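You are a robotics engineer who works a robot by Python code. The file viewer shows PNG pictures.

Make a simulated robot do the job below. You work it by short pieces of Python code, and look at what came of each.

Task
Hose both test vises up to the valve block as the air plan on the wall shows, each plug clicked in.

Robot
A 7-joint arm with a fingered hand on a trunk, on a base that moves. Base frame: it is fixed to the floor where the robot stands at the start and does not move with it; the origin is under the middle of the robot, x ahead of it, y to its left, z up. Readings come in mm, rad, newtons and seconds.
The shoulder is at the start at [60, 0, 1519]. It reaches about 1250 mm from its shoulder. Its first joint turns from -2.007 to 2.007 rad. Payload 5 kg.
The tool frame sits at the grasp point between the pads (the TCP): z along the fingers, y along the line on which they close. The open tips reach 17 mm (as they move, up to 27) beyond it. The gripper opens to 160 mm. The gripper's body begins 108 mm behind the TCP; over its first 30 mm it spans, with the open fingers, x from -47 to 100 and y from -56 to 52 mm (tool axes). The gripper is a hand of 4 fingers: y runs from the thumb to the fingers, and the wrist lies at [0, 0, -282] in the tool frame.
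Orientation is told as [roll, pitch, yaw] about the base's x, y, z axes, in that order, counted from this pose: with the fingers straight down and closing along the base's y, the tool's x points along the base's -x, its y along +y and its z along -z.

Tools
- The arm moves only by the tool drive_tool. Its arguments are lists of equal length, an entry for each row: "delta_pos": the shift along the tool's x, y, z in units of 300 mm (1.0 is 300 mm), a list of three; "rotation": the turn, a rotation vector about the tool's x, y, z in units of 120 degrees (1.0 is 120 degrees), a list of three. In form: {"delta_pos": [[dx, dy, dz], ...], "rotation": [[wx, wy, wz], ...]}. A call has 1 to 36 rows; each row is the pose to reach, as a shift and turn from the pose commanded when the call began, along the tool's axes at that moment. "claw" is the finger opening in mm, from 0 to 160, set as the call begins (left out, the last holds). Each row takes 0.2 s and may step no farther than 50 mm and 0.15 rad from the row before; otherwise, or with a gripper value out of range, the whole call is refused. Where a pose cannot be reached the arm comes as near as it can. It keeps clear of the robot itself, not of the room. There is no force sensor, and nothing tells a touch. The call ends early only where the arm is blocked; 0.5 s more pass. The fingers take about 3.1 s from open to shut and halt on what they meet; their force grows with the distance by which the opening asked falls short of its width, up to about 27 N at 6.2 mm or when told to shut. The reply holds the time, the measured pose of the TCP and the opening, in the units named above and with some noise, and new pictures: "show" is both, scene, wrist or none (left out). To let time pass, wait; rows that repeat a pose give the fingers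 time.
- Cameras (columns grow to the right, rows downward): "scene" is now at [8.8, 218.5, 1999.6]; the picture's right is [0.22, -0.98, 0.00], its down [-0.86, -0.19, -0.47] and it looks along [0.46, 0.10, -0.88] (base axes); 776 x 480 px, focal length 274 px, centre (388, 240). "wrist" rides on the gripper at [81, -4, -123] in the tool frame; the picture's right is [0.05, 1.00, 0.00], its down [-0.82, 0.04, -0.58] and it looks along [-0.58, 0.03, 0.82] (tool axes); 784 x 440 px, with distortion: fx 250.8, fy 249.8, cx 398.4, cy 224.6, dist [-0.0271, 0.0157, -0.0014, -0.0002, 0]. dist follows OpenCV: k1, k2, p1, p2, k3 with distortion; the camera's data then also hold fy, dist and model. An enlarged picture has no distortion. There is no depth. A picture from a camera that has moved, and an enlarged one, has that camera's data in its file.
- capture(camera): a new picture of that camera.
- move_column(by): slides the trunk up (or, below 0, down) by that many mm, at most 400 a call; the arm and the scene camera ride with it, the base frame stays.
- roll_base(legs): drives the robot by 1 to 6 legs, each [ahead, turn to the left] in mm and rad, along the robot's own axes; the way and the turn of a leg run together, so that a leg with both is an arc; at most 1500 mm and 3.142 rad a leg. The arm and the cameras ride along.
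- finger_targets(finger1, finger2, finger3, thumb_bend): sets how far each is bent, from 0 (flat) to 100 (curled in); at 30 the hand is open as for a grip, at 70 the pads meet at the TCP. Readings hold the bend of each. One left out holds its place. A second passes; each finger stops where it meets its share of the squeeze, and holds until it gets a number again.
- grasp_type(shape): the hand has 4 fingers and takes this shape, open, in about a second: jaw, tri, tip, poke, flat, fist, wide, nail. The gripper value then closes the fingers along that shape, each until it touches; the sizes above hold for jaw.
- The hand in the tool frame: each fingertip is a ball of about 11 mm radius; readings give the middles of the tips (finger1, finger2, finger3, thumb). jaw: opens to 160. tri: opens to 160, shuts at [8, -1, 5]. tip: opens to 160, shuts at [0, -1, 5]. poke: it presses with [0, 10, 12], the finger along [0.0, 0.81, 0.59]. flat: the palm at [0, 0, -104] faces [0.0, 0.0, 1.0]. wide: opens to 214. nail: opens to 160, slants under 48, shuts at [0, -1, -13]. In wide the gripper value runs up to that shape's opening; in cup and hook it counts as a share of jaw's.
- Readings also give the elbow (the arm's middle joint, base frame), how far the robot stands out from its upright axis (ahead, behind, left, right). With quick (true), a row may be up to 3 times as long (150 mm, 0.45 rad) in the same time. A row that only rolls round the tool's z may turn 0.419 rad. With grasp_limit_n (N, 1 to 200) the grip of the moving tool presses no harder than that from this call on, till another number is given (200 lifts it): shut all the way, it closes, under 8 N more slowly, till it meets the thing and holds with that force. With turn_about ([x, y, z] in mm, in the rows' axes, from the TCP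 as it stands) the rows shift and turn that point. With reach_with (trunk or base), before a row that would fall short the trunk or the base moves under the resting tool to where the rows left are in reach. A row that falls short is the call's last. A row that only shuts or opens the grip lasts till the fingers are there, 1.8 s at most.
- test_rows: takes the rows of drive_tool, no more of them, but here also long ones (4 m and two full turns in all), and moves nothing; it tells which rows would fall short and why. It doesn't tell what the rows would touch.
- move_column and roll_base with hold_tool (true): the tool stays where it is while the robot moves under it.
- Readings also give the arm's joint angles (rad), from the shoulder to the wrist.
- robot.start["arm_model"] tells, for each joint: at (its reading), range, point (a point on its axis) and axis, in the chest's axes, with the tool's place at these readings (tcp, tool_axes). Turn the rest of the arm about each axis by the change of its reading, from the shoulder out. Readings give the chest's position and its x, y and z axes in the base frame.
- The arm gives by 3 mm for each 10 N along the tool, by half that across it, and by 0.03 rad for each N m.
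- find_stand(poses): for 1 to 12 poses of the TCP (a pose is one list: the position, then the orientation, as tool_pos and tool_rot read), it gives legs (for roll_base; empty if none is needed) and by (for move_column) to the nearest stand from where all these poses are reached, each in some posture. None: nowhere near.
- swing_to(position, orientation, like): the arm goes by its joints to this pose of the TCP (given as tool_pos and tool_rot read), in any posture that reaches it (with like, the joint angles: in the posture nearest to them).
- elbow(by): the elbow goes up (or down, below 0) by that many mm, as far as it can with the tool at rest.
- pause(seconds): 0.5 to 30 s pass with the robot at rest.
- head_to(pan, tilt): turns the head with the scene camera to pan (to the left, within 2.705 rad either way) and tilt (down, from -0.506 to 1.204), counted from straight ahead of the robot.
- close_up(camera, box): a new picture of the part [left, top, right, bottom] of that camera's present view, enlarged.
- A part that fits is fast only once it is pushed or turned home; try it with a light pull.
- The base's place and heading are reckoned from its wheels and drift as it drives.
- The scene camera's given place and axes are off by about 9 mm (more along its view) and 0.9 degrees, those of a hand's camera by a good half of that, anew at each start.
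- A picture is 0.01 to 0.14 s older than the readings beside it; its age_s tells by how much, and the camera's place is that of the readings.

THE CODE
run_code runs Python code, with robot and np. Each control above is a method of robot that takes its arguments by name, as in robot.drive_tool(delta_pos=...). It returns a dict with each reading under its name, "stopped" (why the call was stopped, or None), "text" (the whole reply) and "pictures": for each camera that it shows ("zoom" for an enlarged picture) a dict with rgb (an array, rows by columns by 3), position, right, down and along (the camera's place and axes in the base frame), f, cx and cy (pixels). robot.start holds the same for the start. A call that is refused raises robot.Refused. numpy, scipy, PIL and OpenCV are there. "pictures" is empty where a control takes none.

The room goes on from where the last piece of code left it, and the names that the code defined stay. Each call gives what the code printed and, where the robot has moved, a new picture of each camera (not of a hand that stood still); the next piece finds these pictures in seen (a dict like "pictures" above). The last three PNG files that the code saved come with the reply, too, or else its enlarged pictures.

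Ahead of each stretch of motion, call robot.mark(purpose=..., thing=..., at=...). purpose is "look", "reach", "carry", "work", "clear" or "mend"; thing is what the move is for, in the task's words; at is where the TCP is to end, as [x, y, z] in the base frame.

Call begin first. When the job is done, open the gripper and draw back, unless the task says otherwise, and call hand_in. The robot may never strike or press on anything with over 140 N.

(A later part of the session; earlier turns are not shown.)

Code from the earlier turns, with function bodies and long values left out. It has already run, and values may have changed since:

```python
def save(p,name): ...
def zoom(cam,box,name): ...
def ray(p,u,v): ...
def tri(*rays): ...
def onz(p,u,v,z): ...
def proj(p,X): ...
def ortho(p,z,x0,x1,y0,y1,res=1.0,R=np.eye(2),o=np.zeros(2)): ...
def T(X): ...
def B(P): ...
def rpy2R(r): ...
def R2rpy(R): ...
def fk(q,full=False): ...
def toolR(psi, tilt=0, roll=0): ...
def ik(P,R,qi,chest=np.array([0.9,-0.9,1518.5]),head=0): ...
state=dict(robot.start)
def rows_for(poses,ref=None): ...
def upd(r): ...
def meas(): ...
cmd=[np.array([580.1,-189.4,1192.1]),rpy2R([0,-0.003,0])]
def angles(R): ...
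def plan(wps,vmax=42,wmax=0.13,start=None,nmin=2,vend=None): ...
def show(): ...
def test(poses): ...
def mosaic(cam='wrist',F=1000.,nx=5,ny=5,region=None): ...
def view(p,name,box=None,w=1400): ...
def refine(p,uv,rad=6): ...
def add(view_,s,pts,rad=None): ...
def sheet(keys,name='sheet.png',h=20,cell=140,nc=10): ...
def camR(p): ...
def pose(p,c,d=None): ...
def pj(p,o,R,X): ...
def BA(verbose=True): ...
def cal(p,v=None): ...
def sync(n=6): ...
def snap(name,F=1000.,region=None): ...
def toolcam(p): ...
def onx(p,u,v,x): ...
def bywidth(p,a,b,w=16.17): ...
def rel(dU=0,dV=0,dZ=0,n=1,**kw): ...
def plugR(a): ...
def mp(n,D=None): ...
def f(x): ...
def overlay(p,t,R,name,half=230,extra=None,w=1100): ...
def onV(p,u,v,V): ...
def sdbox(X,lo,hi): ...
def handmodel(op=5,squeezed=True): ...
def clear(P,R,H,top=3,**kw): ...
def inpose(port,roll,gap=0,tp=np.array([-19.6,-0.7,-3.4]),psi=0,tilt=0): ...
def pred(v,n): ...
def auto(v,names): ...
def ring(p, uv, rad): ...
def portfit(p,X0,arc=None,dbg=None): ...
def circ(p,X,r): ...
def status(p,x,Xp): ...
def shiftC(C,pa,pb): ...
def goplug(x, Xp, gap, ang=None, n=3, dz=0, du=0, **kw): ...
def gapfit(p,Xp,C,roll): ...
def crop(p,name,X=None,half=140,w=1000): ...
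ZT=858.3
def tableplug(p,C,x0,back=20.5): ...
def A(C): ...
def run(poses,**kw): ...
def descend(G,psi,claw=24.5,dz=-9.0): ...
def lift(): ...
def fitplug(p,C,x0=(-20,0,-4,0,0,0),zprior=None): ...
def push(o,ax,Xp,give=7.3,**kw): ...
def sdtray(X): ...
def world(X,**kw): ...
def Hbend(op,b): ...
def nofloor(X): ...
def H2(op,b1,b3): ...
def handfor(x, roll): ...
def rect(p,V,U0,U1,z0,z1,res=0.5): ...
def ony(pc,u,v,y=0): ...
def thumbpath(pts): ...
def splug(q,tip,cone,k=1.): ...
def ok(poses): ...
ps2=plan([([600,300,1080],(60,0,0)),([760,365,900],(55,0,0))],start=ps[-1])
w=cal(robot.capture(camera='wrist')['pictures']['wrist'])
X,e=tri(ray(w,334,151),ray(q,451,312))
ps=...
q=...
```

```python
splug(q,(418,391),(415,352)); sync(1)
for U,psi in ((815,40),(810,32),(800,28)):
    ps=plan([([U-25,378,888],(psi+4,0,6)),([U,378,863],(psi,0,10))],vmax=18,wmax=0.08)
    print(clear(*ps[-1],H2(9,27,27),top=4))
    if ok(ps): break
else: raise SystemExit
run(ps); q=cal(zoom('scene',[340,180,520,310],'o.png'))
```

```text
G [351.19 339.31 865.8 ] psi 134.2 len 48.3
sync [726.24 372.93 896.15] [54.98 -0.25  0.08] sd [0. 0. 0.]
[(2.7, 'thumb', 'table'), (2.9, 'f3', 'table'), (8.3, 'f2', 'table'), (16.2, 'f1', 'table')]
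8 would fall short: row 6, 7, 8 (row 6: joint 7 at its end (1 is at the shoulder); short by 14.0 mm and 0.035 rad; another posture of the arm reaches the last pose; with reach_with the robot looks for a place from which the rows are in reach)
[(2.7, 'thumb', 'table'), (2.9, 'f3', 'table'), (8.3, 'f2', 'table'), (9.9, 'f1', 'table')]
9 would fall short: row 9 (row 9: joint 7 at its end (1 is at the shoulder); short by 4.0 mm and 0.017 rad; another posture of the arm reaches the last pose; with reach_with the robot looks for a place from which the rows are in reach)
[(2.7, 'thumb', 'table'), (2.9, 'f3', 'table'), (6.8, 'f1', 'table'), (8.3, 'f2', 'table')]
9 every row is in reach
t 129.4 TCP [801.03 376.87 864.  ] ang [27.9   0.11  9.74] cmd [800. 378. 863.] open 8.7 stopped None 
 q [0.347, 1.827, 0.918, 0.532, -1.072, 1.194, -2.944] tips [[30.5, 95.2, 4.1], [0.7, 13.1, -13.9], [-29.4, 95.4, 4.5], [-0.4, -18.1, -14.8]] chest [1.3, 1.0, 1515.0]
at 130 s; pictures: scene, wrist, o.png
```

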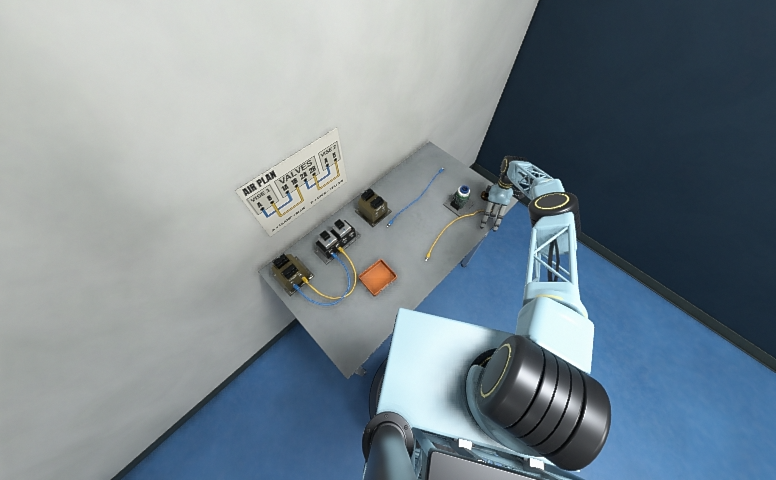

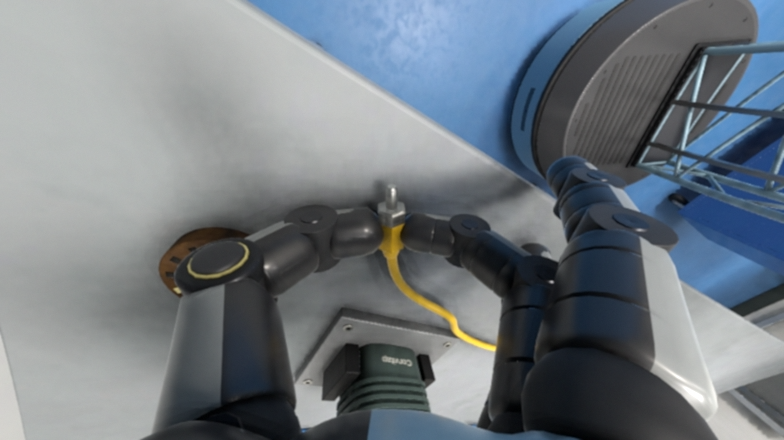

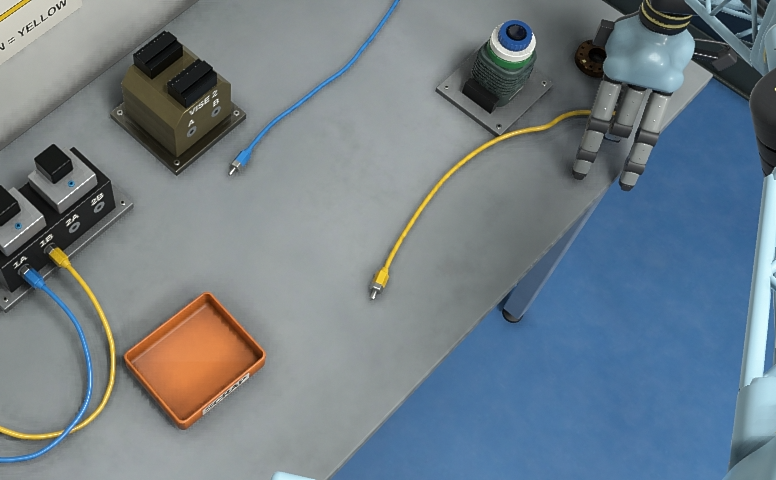

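```python
robot.mark(purpose='clear',thing='parked yellow hose',at=[float(v) for v in B([770,375,930])])
rel(claw=26); sync(1)
ps=plan([([795,376,893],(28,0,8)),([690,375,945],(45,0,2)),([540,520,945],(78,0,0)),([487,690,900],(93,0,0))],vmax=44,wmax=0.14)
print(min(clear(P,R,H2(26,4,4))[0] for P,R in ps[1:]))
robot.mark(purpose='reach',thing='second blue hose',at=[float(v) for v in B([487,696,858])])
if ok(ps+plan([([487,696,858],(93,0,0)),([487,630,858],(93,0,0)),([415,640,858],(98,0,0))],start=ps[-1])):
    run(ps); p=snap('x1',600.); print(view(p,'u.png',w=1176)); q=cal(zoom('scene',[340,180,520,310],'o.png'))
```

```text
t 132.7 TCP [800.11 376.65 864.8 ] ang [27.95 -0.11  9.63] cmd [800. 378. 863.] open 28.2 stopped None 
 q [0.349, 1.824, 0.915, 0.543, -1.075, 1.189, -2.937] tips [[30.2, 124.2, -14.1], [0.4, 23.9, -12.3], [-29.4, 122.8, -12.9], [0.4, -26.7, -14.0]] chest [0.9, 0.6, 1515.0]
sync [799.35 376.38 863.33] [27.99 -0.02  9.52] sd [0. 0. 0.]
(19.0, 'thumb', 'reg')
22 would fall short: row 13, 14, 15, 16, 17, 18, 19, 20, 21 (row 13: joint 7 at its end (1 is at the shoulder); short by 27.0 mm and 0.035 rad; another posture of the arm reaches the last pose; with reach_with the robot looks for a place from which the rows are in reach)
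at 133 s; pictures: scene, wrist
```

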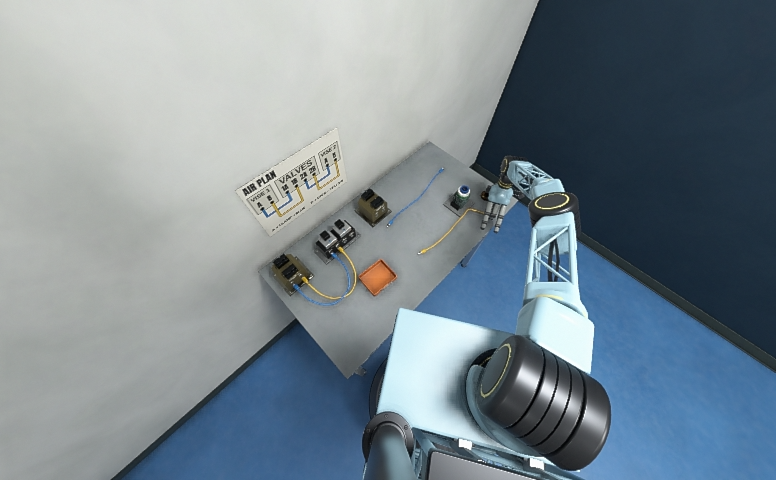

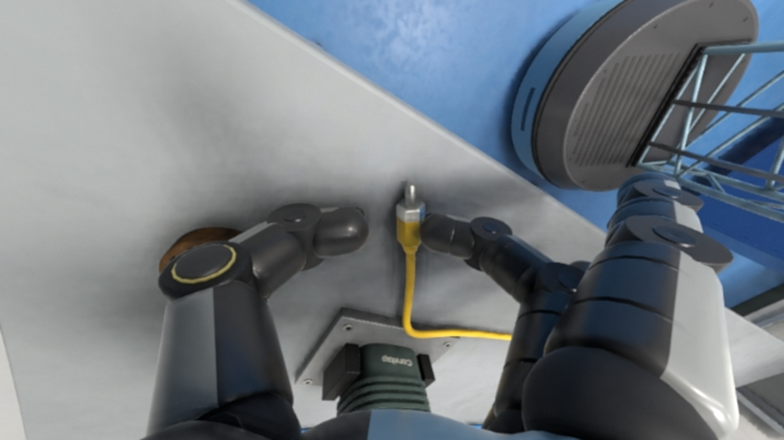

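```python
q=cal(zoom('scene',[340,180,520,310],'o.png'))
base=plan([([795,376,893],(28,0,8)),([690,375,945],(40,0,2)),([560,520,945],(45,0,0))],vmax=48,wmax=0.145)
for P_,psis in (([410,635,858],(95,100,105,112)),([487,696,858],(60,70,80)),([550,692,858],(45,55,65))):
    for psi in psis:
        print(P_,psi,end=' '); ok(base+plan([(P_,(psi,0,0))],start=base[-1],vmax=48,wmax=0.145))
def maxpsi(P_,dz):
    qq=np.array([-0.3,1.5,0.5,1.4,-1.,0.7,-2.]); best=None
    for psi in range(40,170,5):
        qq,e=ik(B(P_),toolR(psi),qq,chest=np.array([0.9,-0.9,1518.5+dz]))
        if e>2 or abs(qq[2])>1.0: break
        best=(psi,qq.round(2))
    return best
for dz in (0,-100,-200): print(dz,maxpsi([410,635,858],dz))
```

```text
[410, 635, 858] 95 18 every row is in reach
[410, 635, 858] 100 19 would fall short: row 19 (row 19: joint 7 at its end (1 is at the shoulder); short by 4.0 mm and 0.017 rad; another posture of the arm reaches the last pose; with reach_with the robot looks for a place from which the rows are in reach)
[410, 635, 858] 105 20 would fall short: row 19, 20 (row 19: joint 7 at its end (1 is at the shoulder); short by 15.0 mm and 0.07 rad; another posture of the arm reaches the last pose; with reach_with the robot looks for a place from which the rows are in reach)
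[410, 635, 858] 112 20 would fall short: row 18, 19, 20 (row 18: joint 7 at its end (1 is at the shoulder); short by 22.0 mm and 0.122 rad; another posture of the arm reaches the last pose; with reach_with the robot looks for a place from which the rows are in reach)
[487, 696, 858] 60 17 every row is in reach
[487, 696, 858] 70 17 every row is in reach
[487, 696, 858] 80 17 every row is in reach
[550, 692, 858] 45 16 every row is in reach
[550, 692, 858] 55 16 every row is in reach
[550, 692, 858] 65 16 every row is in reach
0 (95, array([-0.03,  1.57,  0.68,  1.37, -1.33,  0.7 , -2.95]))
-100 (95, array([-0.01,  1.39,  0.69,  1.52, -1.23,  0.72, -2.95]))
-200 (95, array([ 0.08,  1.27,  0.81,  1.62, -1.21,  0.84, -2.95]))
at 133 s; pictures: scene, wrist, o.png
```

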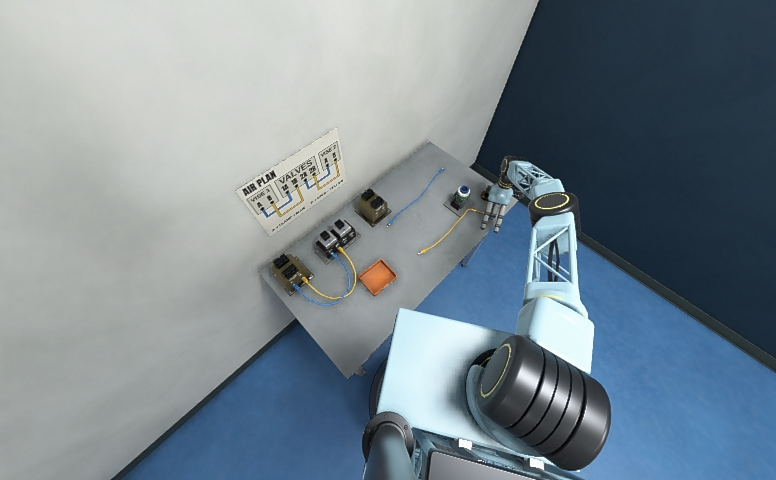

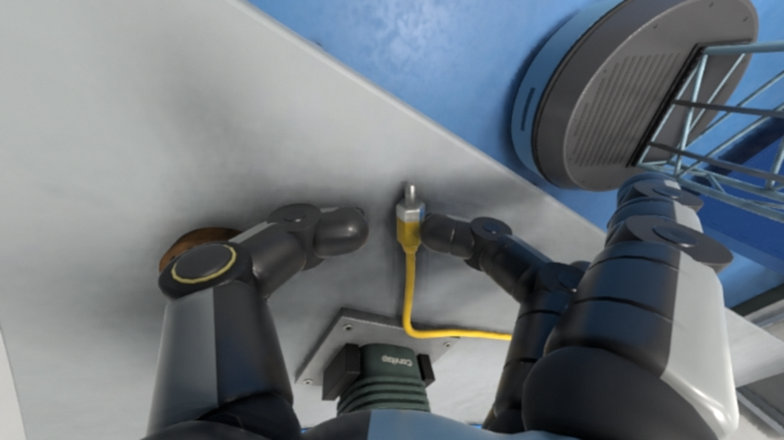

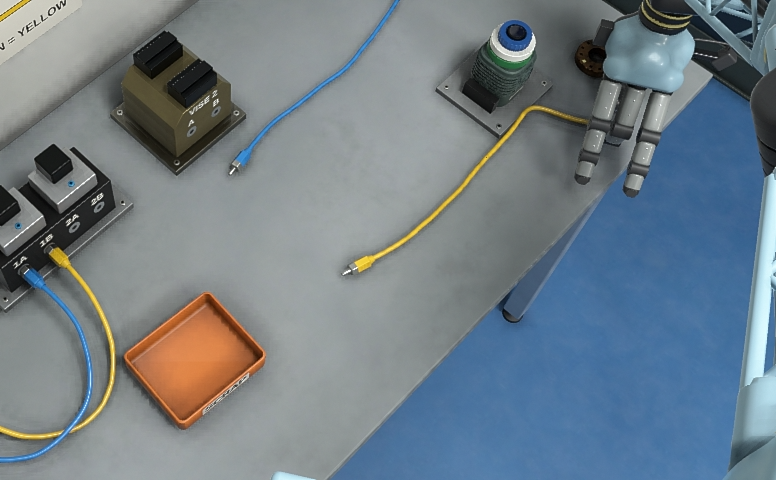

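```python
Gy,py=splug(q,(341,275),(376,257))
ps=plan([([795,376,893],(28,0,8)),([690,375,950],(38,0,2)),([570,530,945],(50,0,0)),([555,690,895],(55,0,0))],vmax=44,wmax=0.14)
print(min(clear(P,R,H2(32,4,4))[0] for P,R in ps[1:]))
robot.mark(purpose='reach',thing='second blue hose',at=[float(v) for v in B([555,692,858])])
if ok(ps+plan([([555,692,858],(55,0,0)),([555,640,858],(55,0,0))],start=ps[-1])):
    run(ps,claw=33); p=snap('x1',600.); print(view(p,'u.png',w=1176)); q=cal(zoom('scene',[340,180,520,310],'o.png'))
```

```text
G [407.32 467.77 865.8 ] psi 74.1 len 51.3
(10.1, 'thumb', 'reg')
18 every row is in reach
t 136.2 TCP [555.37 693.09 896.5 ] ang [54.48  0.17  0.57] cmd [555. 690. 895.] open 30.9 stopped None 
 q [0.023, 1.71, 0.939, 0.911, -1.26, 1.0, -2.695] tips [[30.2, 124.6, -14.5], [-0.6, 26.9, -10.7], [-29.9, 122.0, -11.4], [-0.1, -29.8, -14.4]] chest [0.8, 0.6, 1514.9]
sync [556.57 692.48 894.62] [54.6   0.18  0.71] sd [0. 0. 0.]
0.6272
at 136 s; pictures: scene, wrist, u.png, o.png
```

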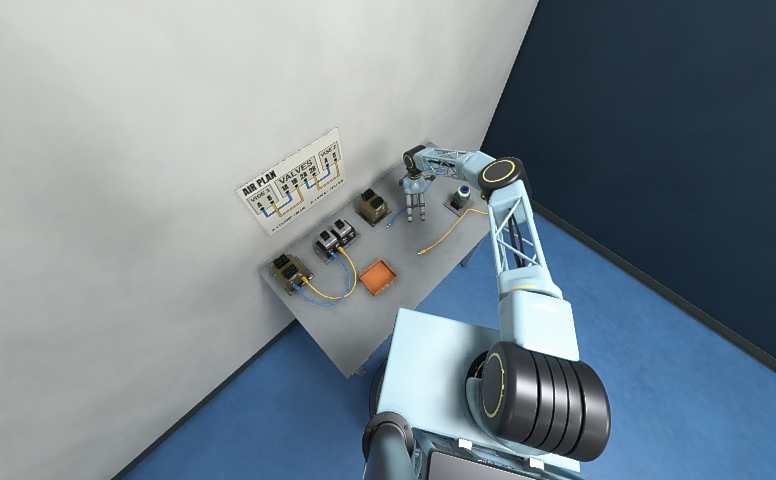

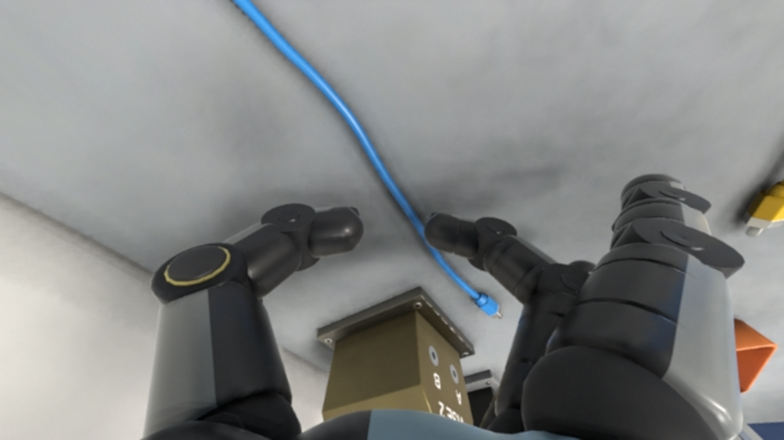

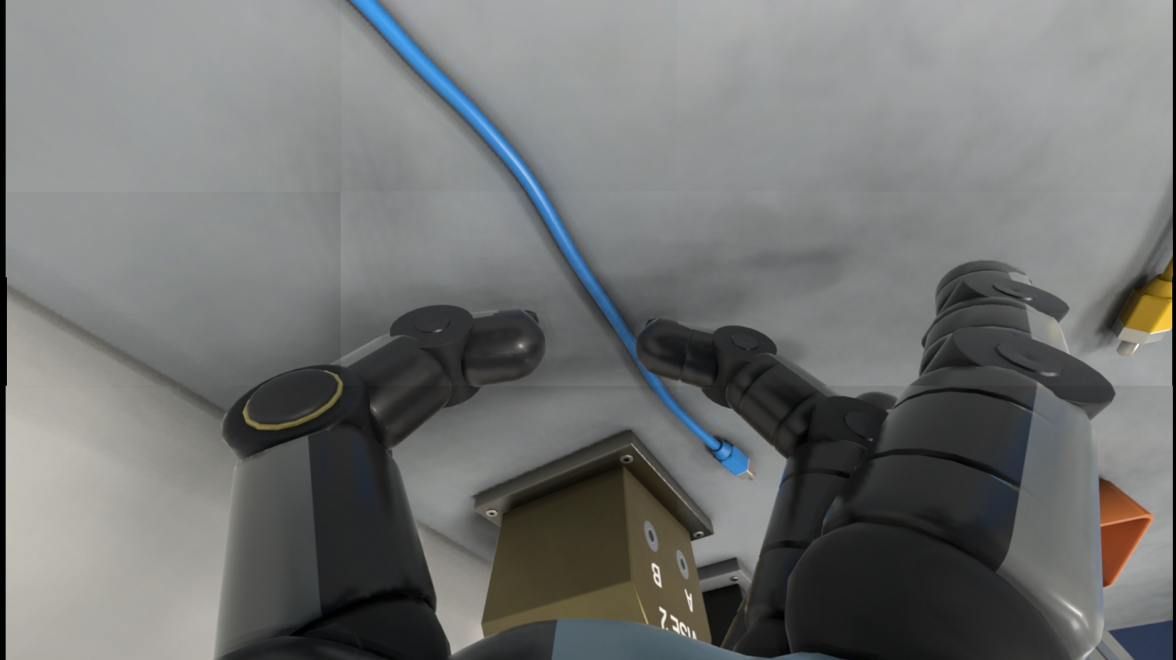

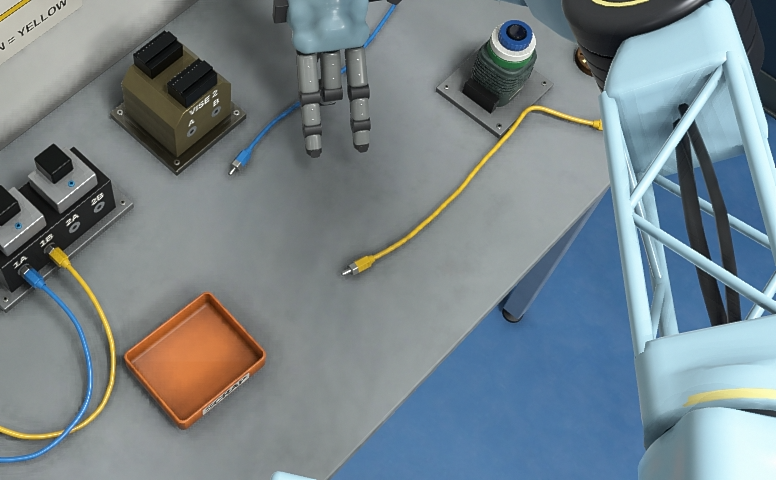

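```python
print(cmd)
q=cal(zoom('scene',[340,150,640,360],'o.png'))
```

```text
[array([839.29, 291.34, 894.62]), array([[ 0.38, -0.92, -0.01],
       [-0.92, -0.38, -0.  ],
       [-0.  ,  0.01, -1.  ]])]
at 136 s; pictures: o.png
```

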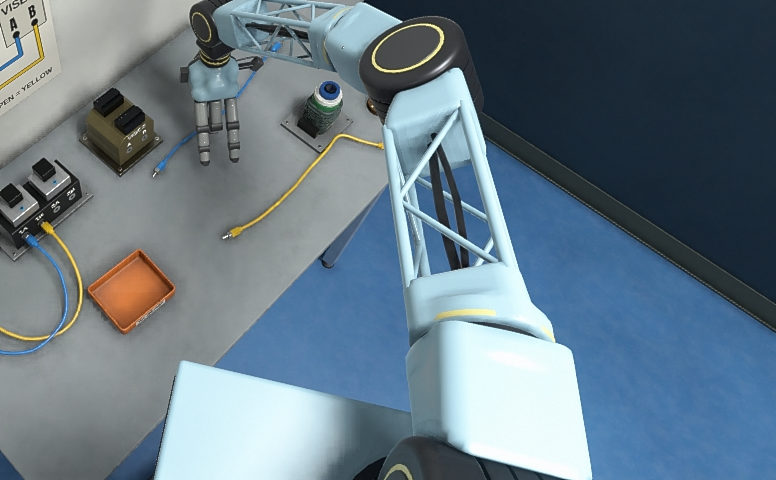

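```python
q=cal(zoom('scene',[60,20,400,260],'o.png'))
p=snap('x2',700.,None); view(p,'q.png',w=1200)
print(state.keys()); print({k:state[k] for k in state if k!='text'})
```

```text
sync [556.57 692.48 894.62] [54.6   0.18  0.71] sd [0. 0. 0.]
dict_keys(['stopped', 'text', 'time_s', 'tool_pos', 'tool_rot', 'opening', 'shape', 'bend', 'fingertips', 'joint angles', 'elbow', 'trunk travel left (down, up)', 'robot x, y, heading', 'stands out', 'chest position', 'chest axes', 'head pan, tilt', 'pictures', 'arm_model', "joints allow a turn about the tool's z of", 'out of reach, approached as far as the arm can'])
{'stopped': None, 'time_s': 136.2, 'tool_pos': [838.6, 292.5, 896.5], 'tool_rot': [0.01, -0.003, 1.962], 'opening': 30.9, 'shape': 'nail', 'bend': [2.0, 67.0, 3.0, 52.0], 'fingertips': [[30.2, 124.6, -14.5], [-0.6, 26.9, -10.7], [-29.9, 122.0, -11.4], [-0.1, -29.8, -14.4]], 'joint angles': [0.023, 1.71, 0.939, 0.911, -1.26, 1.0, -2.695], 'elbow': [551.8, 23.9, 1418.3], 'trunk travel left (down, up)': [-872.0, 118.0], 'robot x, y, heading': [2.8, -0.7, -0.0], 'stands out': [932.0, 310.0, 357.0, 350.0], 'chest position': [0.8, 0.6, 1514.9], 'chest axes': [[1.0, -0.0001, -0.0001], [0.0001, 1.0, 0.0], [0.0001, 0.0, 1.0]], 'head pan, tilt': [0.22, 1.082], 'pictures': {'scene': {'position': array([   8.8,  218.5, 1999.6]), 'right': array([ 0.22, -0.98,  0.  ]), 'down': array([-0.86, -0.19, -0.47]), 'along': array([ 0.46,  0.1 , -0.88]), 'f': 273.6, 'cx': 388.0, 'cy': 240.0, 'age_s': 0.12, 'rgb': array([[[205, 208, 202],
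        [205, 208, 202],
        [206, 210, 203],
        ...,
        [ 42,  58,  73],
        [ 41,  58,  73],
        [ 41,  58,  73]],

       [[205, 209, 202],
        [205, 209, 203],
        [205, 209, 203],
        ...,
        [ 42,  58,  73],
        [ 42,  58,  73],
        [ 39,  57,  71]],

       [[205, 209, 202],
        [204, 208, 202],
        [206, 209, 204],
        ...,
        [ 41,  58,  73],
        [ 41,  58,  72],
        [ 39,  57,  71]],

       ...,

       [[156, 160, 159],
        [158, 162, 161],
        [156, 160, 159],
        ...,
        [ 79, 126, 174],
        [ 80, 127, 175],
        [ 81, 128, 175]],

       [[157, 162, 160],
        [157, 161, 160],
        [156, 161, 160],
        ...,
        [ 79, 127, 175],
        [ 81, 128, 175],
        [ 82, 128, 174]],

       [[156, 161, 158],
        [154, 159, 157],
        [156, 161, 159],
        ...,
        [ 79, 127, 174],
        [ 80, 128, 174],
        [ 83, 130, 175]]], shape=(480, 776, 3), dtype=uint8)}, 'wrist': {'position': array([ 497.8, -193.5, 1315.4]), 'right': array([-0.05,  1.  ,  0.  ]), 'down': array([0.81, 0.04, 0.58]), 'along': array([ 0.58,  0.03, -0.82]), 'f': 250.8, 'cx': 398.4, 'cy': 224.6, 'fy': 249.8, 'dist': array([-0.03,  0.02, -0.  , -0.  ,  0.  ]), 'model': 'radial', 'age_s': 0.126, 'rgb': array([[[ 95, 144, 192],
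        [ 96, 145, 193],
        [ 98, 145, 195],
        ...,
        [189, 102,  47],
        [189, 101,  47],
        [189, 101,  48]],

       [[ 94, 143, 193],
        [ 95, 144, 194],
        [ 97, 145, 194],
        ...,
        [185,  98,  45],
        [188, 100,  47],
        [189, 101,  47]],

       [[ 95, 144, 193],
        [ 94, 144, 193],
        [ 96, 145, 193],
        ...,
        [186, 100,  47],
        [188, 101,  47],
        [189, 101,  47]],

       ...,

       [[ 44,  59,  74],
        [ 45,  60,  76],
        [ 44,  59,  76],
        ...,
        [235, 229, 222],
        [235, 229, 222],
        [235, 230, 223]],

       [[ 46,  61,  76],
        [ 45,  61,  77],
        [ 44,  60,  76],
        ...,
        [237, 231, 224],
        [235, 230, 222],
        [236, 230, 223]],

       [[ 45,  60,  75],
        [ 45,  60,  75],
        [ 45,  60,  77],
        ...,
        [237, 231, 224],
        [236, 231, 223],
        [236, 230, 223]]], shape=(440, 784, 3), dtype=uint8)}}, 'arm_model': {'at': [0.42726, 0.662, 0.09407, 2.09893, -0.15097, 0.38572, -1.78442], 'range': [[-1.95477, 1.95477], [-0.31416, 2.70526], [-2.56563, 2.56563], [0.03491, 2.56563], [-2.86234, 2.86234], [-2.00713, 2.00713], [-3.00197, 3.00197]], 'point': [[59.9, 0.0, -99.9], [59.9, 0.0, 0.1], [143.6, -38.1, 118.2], [371.7, -137.5, 367.4], [463.4, -163.9, 247.0], [579.0, -188.6, -43.2], [579.1, -188.5, -113.2]], 'axis': [[0.0001, 0.0, -1.0], [0.4145, 0.9101, 0.0], [0.5593, -0.2547, 0.7888], [0.3452, 0.9368, 0.0578], [0.3691, -0.0789, -0.9261], [0.2115, 0.9774, 0.0011], [0.0015, 0.0008, -1.0]], 'slides': [False, False, False, False, False, False, False], 'tcp': [579.4, -188.4, -324.9], 'tool_axes': [[-1.0, -0.0005, -0.0015], [-0.0005, 1.0, 0.0007], [0.0015, 0.0008, -1.0]]}, "joints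 allow a turn about the tool's z of": [6.283, -0.175], 'out of reach, approached as far as the arm can': 'row 12 (row 12: joint 7 at its end (1 is at the shoulder); short by 11.0 mm and 0.017 rad)'}
at 136 s; pictures: o.png, q.png
```

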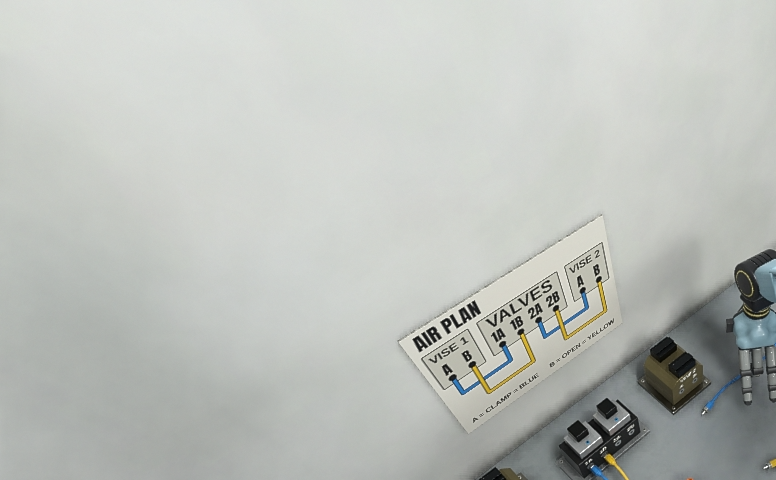

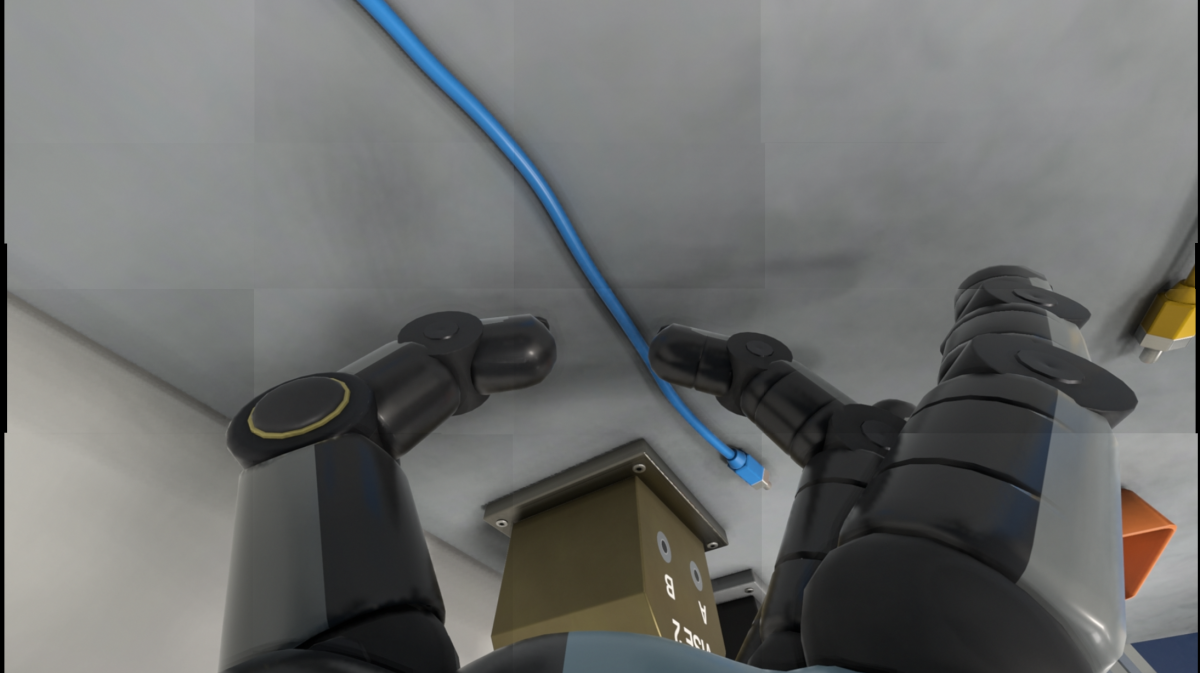

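```python
robot.mark(purpose='work',thing='second blue hose (draw its plug clear of vise 2)',at=B([555,640,858]).tolist())
ps=plan([([555.5,692.3,870],(55,0,0)),([555,691,858],(55,0,0))],vmax=14)
ps2=plan([([555,640,858],(55,0,0))],vmax=12,start=ps[-1])
if ok(ps+ps2):
    run(ps+ps2)
q=cal(zoom('scene',[360,160,500,270],'o.png'))
p=snap('x3',700.,None); view(p,'q.png',w=1200)
```

```text
11 every row is in reach
t 138.6 TCP [555.24 639.79 861.2 ] ang [55.05  0.06 -0.34] cmd [555. 640. 858.] open 31.0 stopped None 
 q [0.108, 1.71, 0.88, 1.058, -1.332, 0.897, -2.627] tips [[30.2, 124.6, -14.5], [-0.6, 26.9, -10.7], [-29.9, 122.0, -11.4], [-0.1, -29.8, -14.4]] chest [-0.6, 0.2, 1516.2]
sync [555.49 641.06 859.4 ] [55.1   0.09 -0.38] sd [0. 0. 0.]
at 139 s; pictures: scene, wrist, o.png, q.png
```

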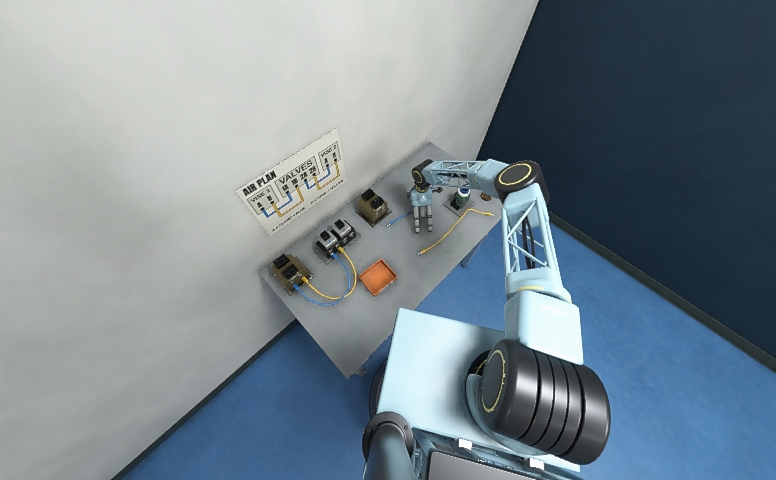

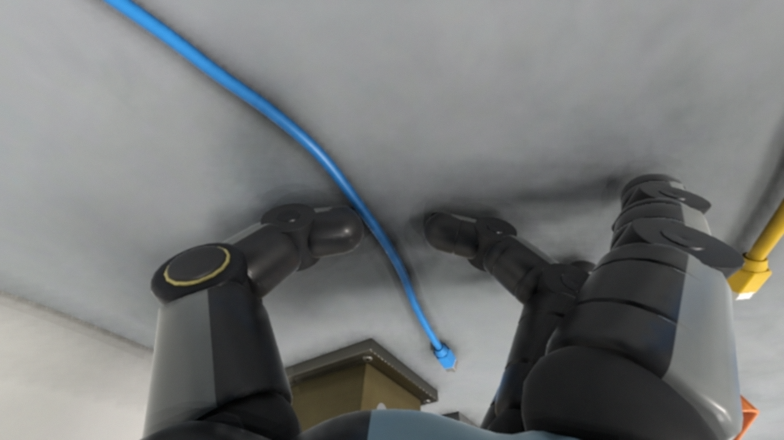

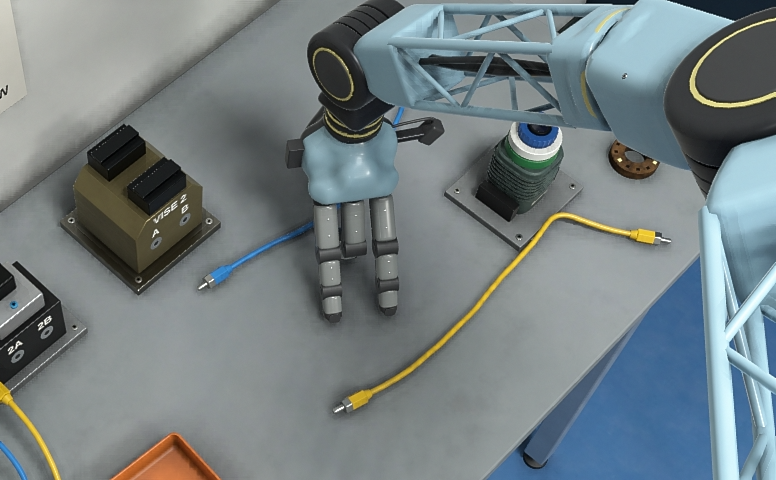

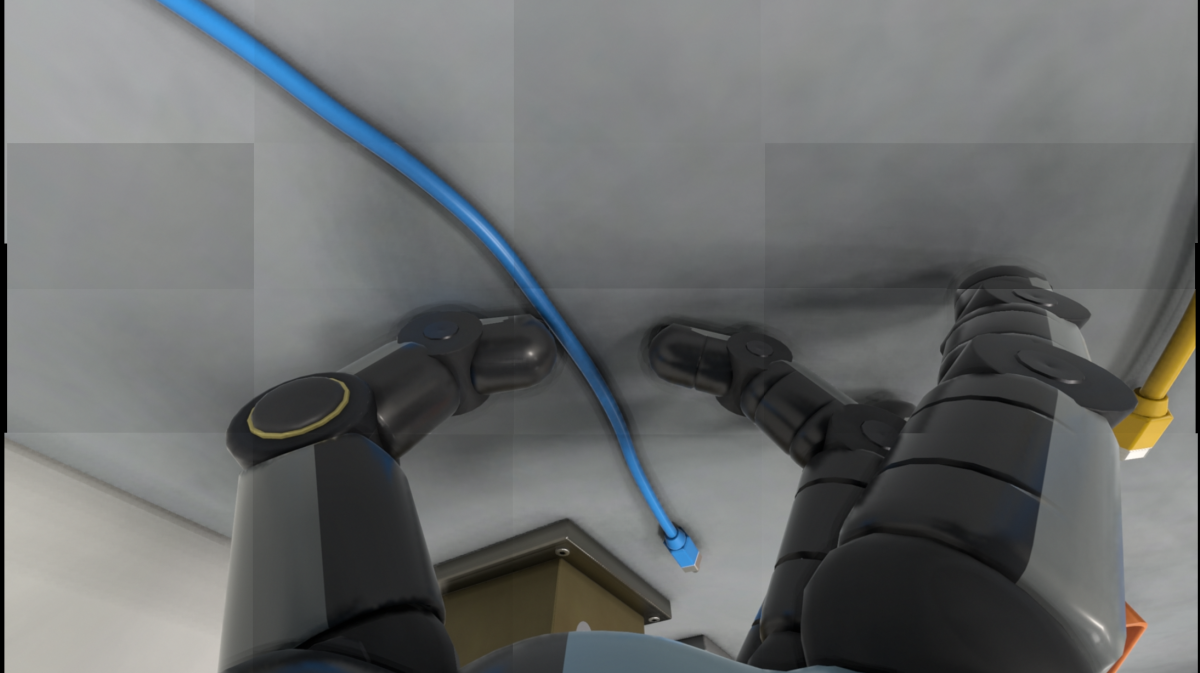

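```python
G,psi=splug(q,(199,289),(232,270))
q2=cal(zoom('scene',[380,205,420,232],'o.png'))
c=cal(p); s=p['rgb'].shape[1]/1200
for uv in [(160,0),(300,95),(440,185),(520,275),(570,345),(610,405),(630,460),(672,530),(694,572)]:
    print(T(onz(c,uv[0]*s,uv[1]*s,ZT+4.5)))
```

```text
G [412.22 676.44 865.8 ] psi 79.2 len 44.3
[692.2  677.92 862.8 ]
[663.27 667.11 862.8 ]
[627.61 652.35 862.8 ]
[592.45 650.75 862.8 ]
[559.6  653.15 862.8 ]
[524.6 656.8 862.8]
[488.23 667.95 862.8 ]
[420.99 678.84 862.8 ]
[367.64 689.45 862.8 ]
at 139 s; pictures: o.png
```

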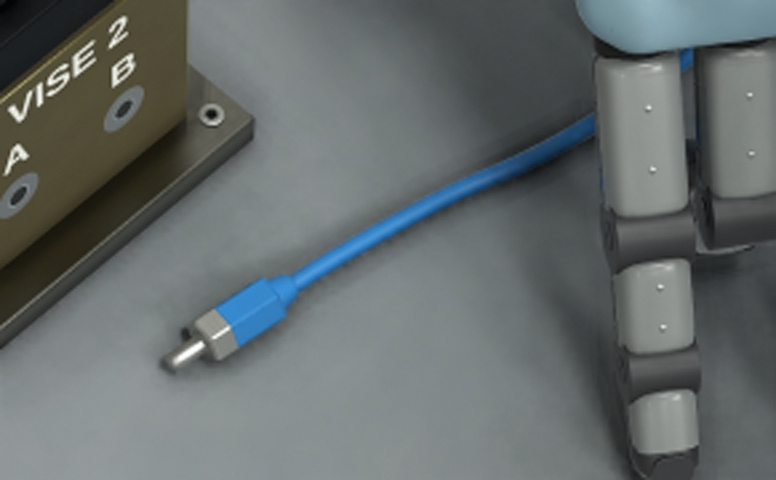

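```python
Y=np.array([T(onz(q,u,v,ZT+4.5)) for u,v in [(336,410),(372,392),(410,368),(450,335),(490,292),(530,245),(555,215),(600,226),(635,235),(670,240)]]); print(Y.round(0))
robot.mark(purpose='work',thing='second blue hose (draw its plug clear of vise 2)',at=B([470,618,858.5]).tolist())
ps=plan([([515,626,858.5],(62,0,0)),([470,618,858.5],(70,0,0))],vmax=14)
Yd=np.vstack([np.linspace(Y[i],Y[i+1],20) for i in range(len(Y)-1)])
for P,R in ps[::2]+[ps[-1]]:
    tips=T(P+np.array(state['fingertips'])@R.T)
    print(T(P).round(0),np.linalg.norm(tips[:,None,:2]-Yd[None,:,:2],axis=2).min().round(0),clear(P,R,handmodel(31,False),top=3))
print(ok(ps))
```

```text
[[379. 478. 863.]
 [421. 465. 863.]
 [472. 456. 863.]
 [533. 451. 863.]
 [607. 455. 863.]
 [688. 462. 863.]
 [741. 467. 863.]
 [766. 421. 863.]
 [784. 386. 863.]
 [807. 354. 863.]]
[551. 639. 859.] 65.0 [(1.8, 'f2', 'table'), (2.3, 'thumb', 'table'), (3.5, 'f1', 'table')]
[530. 631. 859.] 54.0 [(1.3, 'f2', 'table'), (1.6, 'thumb', 'table'), (3.5, 'f1', 'table')]
[507. 624. 858.] 44.0 [(1.2, 'f2', 'table'), (1.4, 'thumb', 'table'), (3.5, 'f1', 'table')]
[482. 619. 858.] 35.0 [(1.2, 'f2', 'table'), (1.4, 'thumb', 'table'), (3.5, 'f1', 'table')]
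[470. 618. 858.] 31.0 [(1.2, 'f2', 'table'), (1.4, 'thumb', 'table'), (3.5, 'f1', 'table')]
[470. 618. 858.] 31.0 [(1.2, 'f2', 'table'), (1.4, 'thumb', 'table'), (3.5, 'f1', 'table')]
9 every row is in reach
True
at 139 s; pictures: scene, wrist
```

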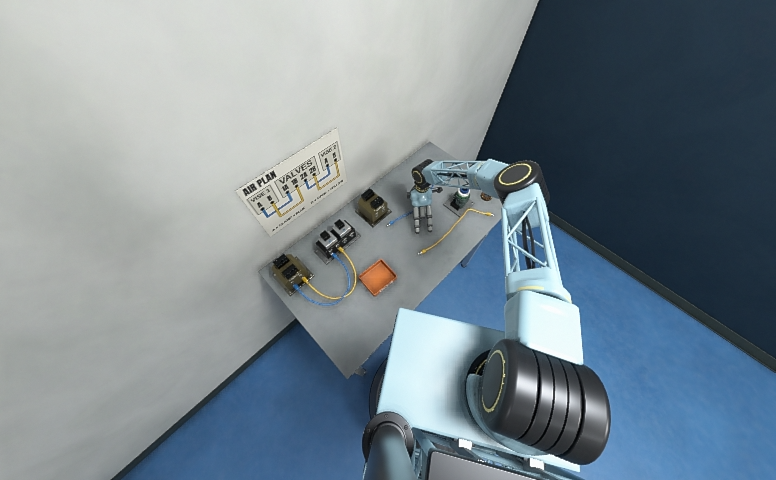

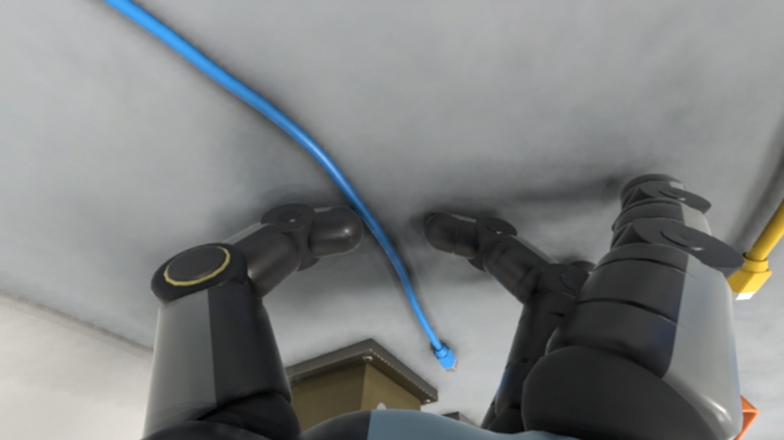

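```python
run(ps)
q=cal(zoom('scene',[370,195,450,250],'o.png'))
p=snap('x4',700.,None); view(p,'q.png',w=1200)
```

```text
t 140.9 TCP [470.95 617.43 859.2 ] ang [70.07 -0.23 -0.06] cmd [470.  618.  858.5] open 31.0 stopped None 
 q [0.124, 1.649, 0.827, 1.321, -1.454, 0.831, -2.62] tips [[30.2, 124.6, -14.5], [-0.6, 26.9, -10.7], [-29.9, 122.0, -11.4], [-0.1, -29.8, -14.4]] chest [-0.5, 0.2, 1516.6]
sync [469.62 616.66 858.31] [70.1  -0.14 -0.01] sd [0. 0. 0.]
at 141 s; pictures: scene, wrist, o.png, q.png
```

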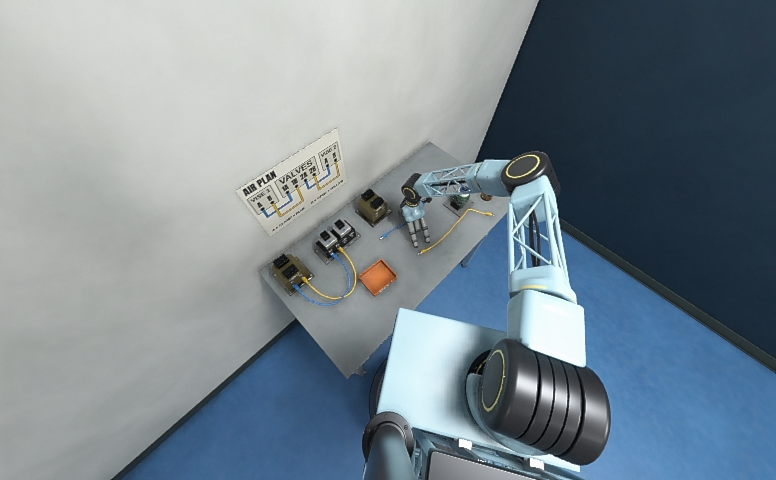

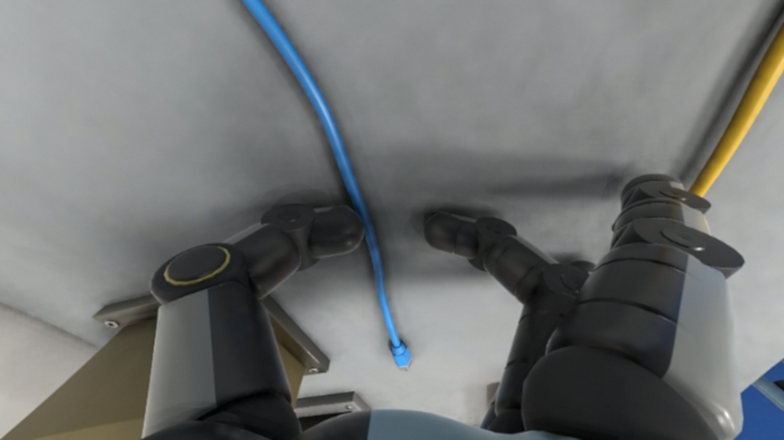

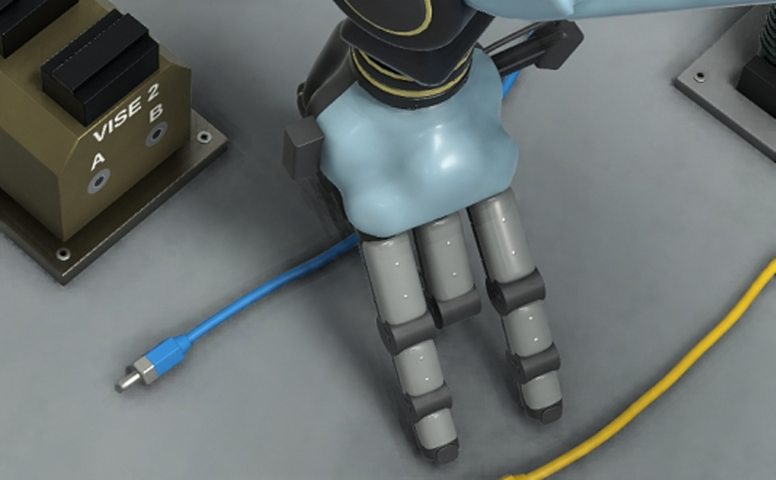

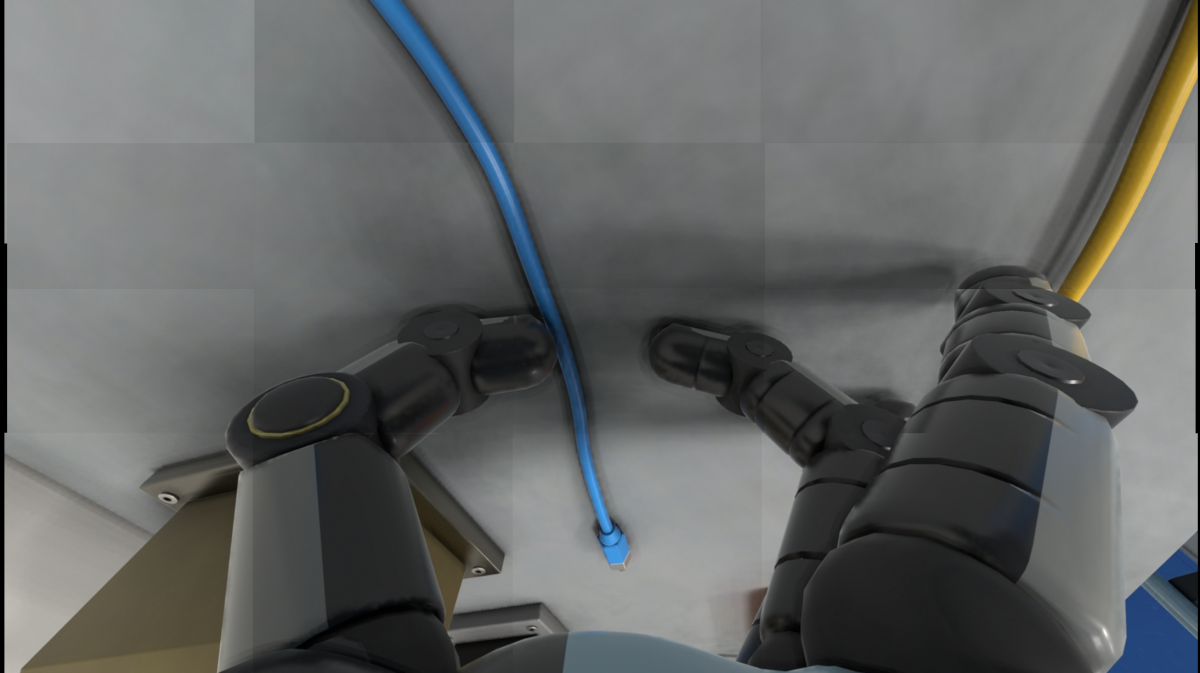

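```python
q2=cal(zoom('scene',[370,226,400,246],'o.png'))
G,psi=splug(q,(117,390),(187,341))
P=B([G[0],G[1],G[2]-9]); 
for dp in (0,-5,-8,5):
    print(dp,clear(P,toolR(psi+dp),handmodel(24.5,False),top=7))
```

```text
G [337.02 652.49 865.8 ] psi 84.1 len 48.3
0 [(-0.5, 'f2', 'table'), (-0.3, 'thumb', 'table'), (1.8, 'f1', 'table'), (1.8, 'f3', 'table'), (7.0, 'thumb', 'v2body'), (13.9, 'thumb', 'v2plate'), (27.9, 'thumb', 'v2jaw')]
-5 [(-0.5, 'f2', 'table'), (-0.3, 'thumb', 'table'), (1.8, 'f1', 'table'), (1.8, 'f3', 'table'), (7.8, 'thumb', 'v2body'), (14.4, 'thumb', 'v2plate'), (26.1, 'thumb', 'v2jaw')]
-8 [(-0.5, 'f2', 'table'), (-0.3, 'thumb', 'table'), (1.8, 'f1', 'table'), (1.8, 'f3', 'table'), (8.5, 'thumb', 'v2body'), (14.9, 'thumb', 'v2plate'), (25.4, 'thumb', 'v2jaw')]
5 [(-0.5, 'f2', 'table'), (-0.3, 'thumb', 'table'), (1.8, 'f1', 'table'), (1.8, 'f3', 'table'), (7.5, 'thumb', 'v2body'), (13.7, 'thumb', 'v2plate'), (30.4, 'thumb', 'v2jaw')]
at 141 s; pictures: o.png
```

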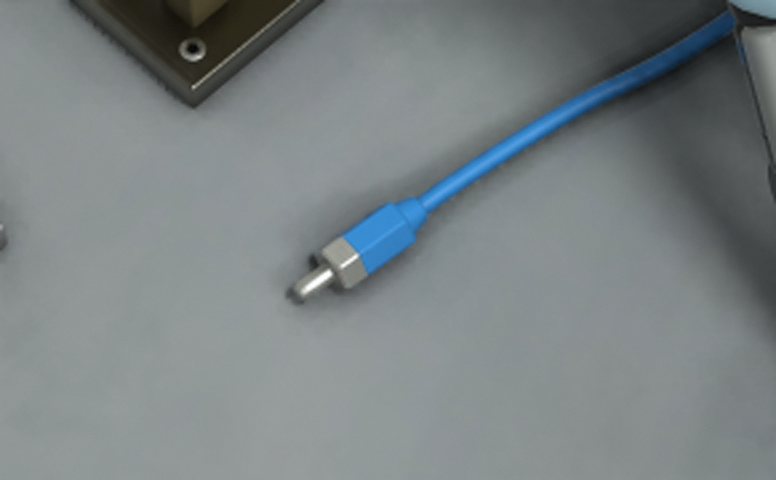

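```python
G2,psi2=splug(q2,(291,296),(425,206))
G=(G+G2)/2; psi=(psi+psi2)/2
robot.mark(purpose='reach',thing='left plug of the second blue hose',at=B([G[0],G[1],G[2]-9]).tolist())
ps=plan([([470,623,872],(70,0,0)),([430,632,900],(75,0,0)),([G[0],G[1]-3,905],(psi,0,0))],vmax=30)
print(min(clear(P,R,handmodel(31,False),top=9)[0] for P,R in ps[3:]))
print([clear(P,R,handmodel(31,False),top=1) for P,R in ps])
if ok(ps):
    run(ps)
    p=snap('b2h',1500.,(325,130,455,280)); view(p,'q.png',w=p['rgb'].shape[1]); print(p['rgb'].shape)
```

```text
G [338.3  652.47 865.8 ] psi 82.9 len 49.6
(8.9, 'thumb', 'v2body')
[[(10.4, 'f2', 'table')], [(27.7, 'f2', 'table')], [(31.1, 'thumb', 'v2body')], [(23.4, 'thumb', 'v2body')], [(18.2, 'thumb', 'v2body')], [(13.4, 'thumb', 'v2body')], [(10.4, 'thumb', 'v2body')], [(8.9, 'thumb', 'v2body')]]
8 every row is in reach
t 142.9 TCP [338.12 649.39 907.3 ] ang [83.59 -0.11  0.11] cmd [337.66 649.48 905.  ] open 31.0 stopped None 
 q [0.009, 1.562, 0.846, 1.52, -1.513, 0.85, -2.553] tips [[30.2, 124.6, -14.5], [-0.6, 26.9, -10.7], [-29.9, 122.0, -11.4], [-0.1, -29.8, -14.4]] chest [-0.7, 0.7, 1516.1]
sync [337.6  649.39 904.06] [83.59  0.03  0.19] sd [0. 0. 0.]
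(897, 777, 3)
at 143 s; pictures: scene, wrist, q.png
```

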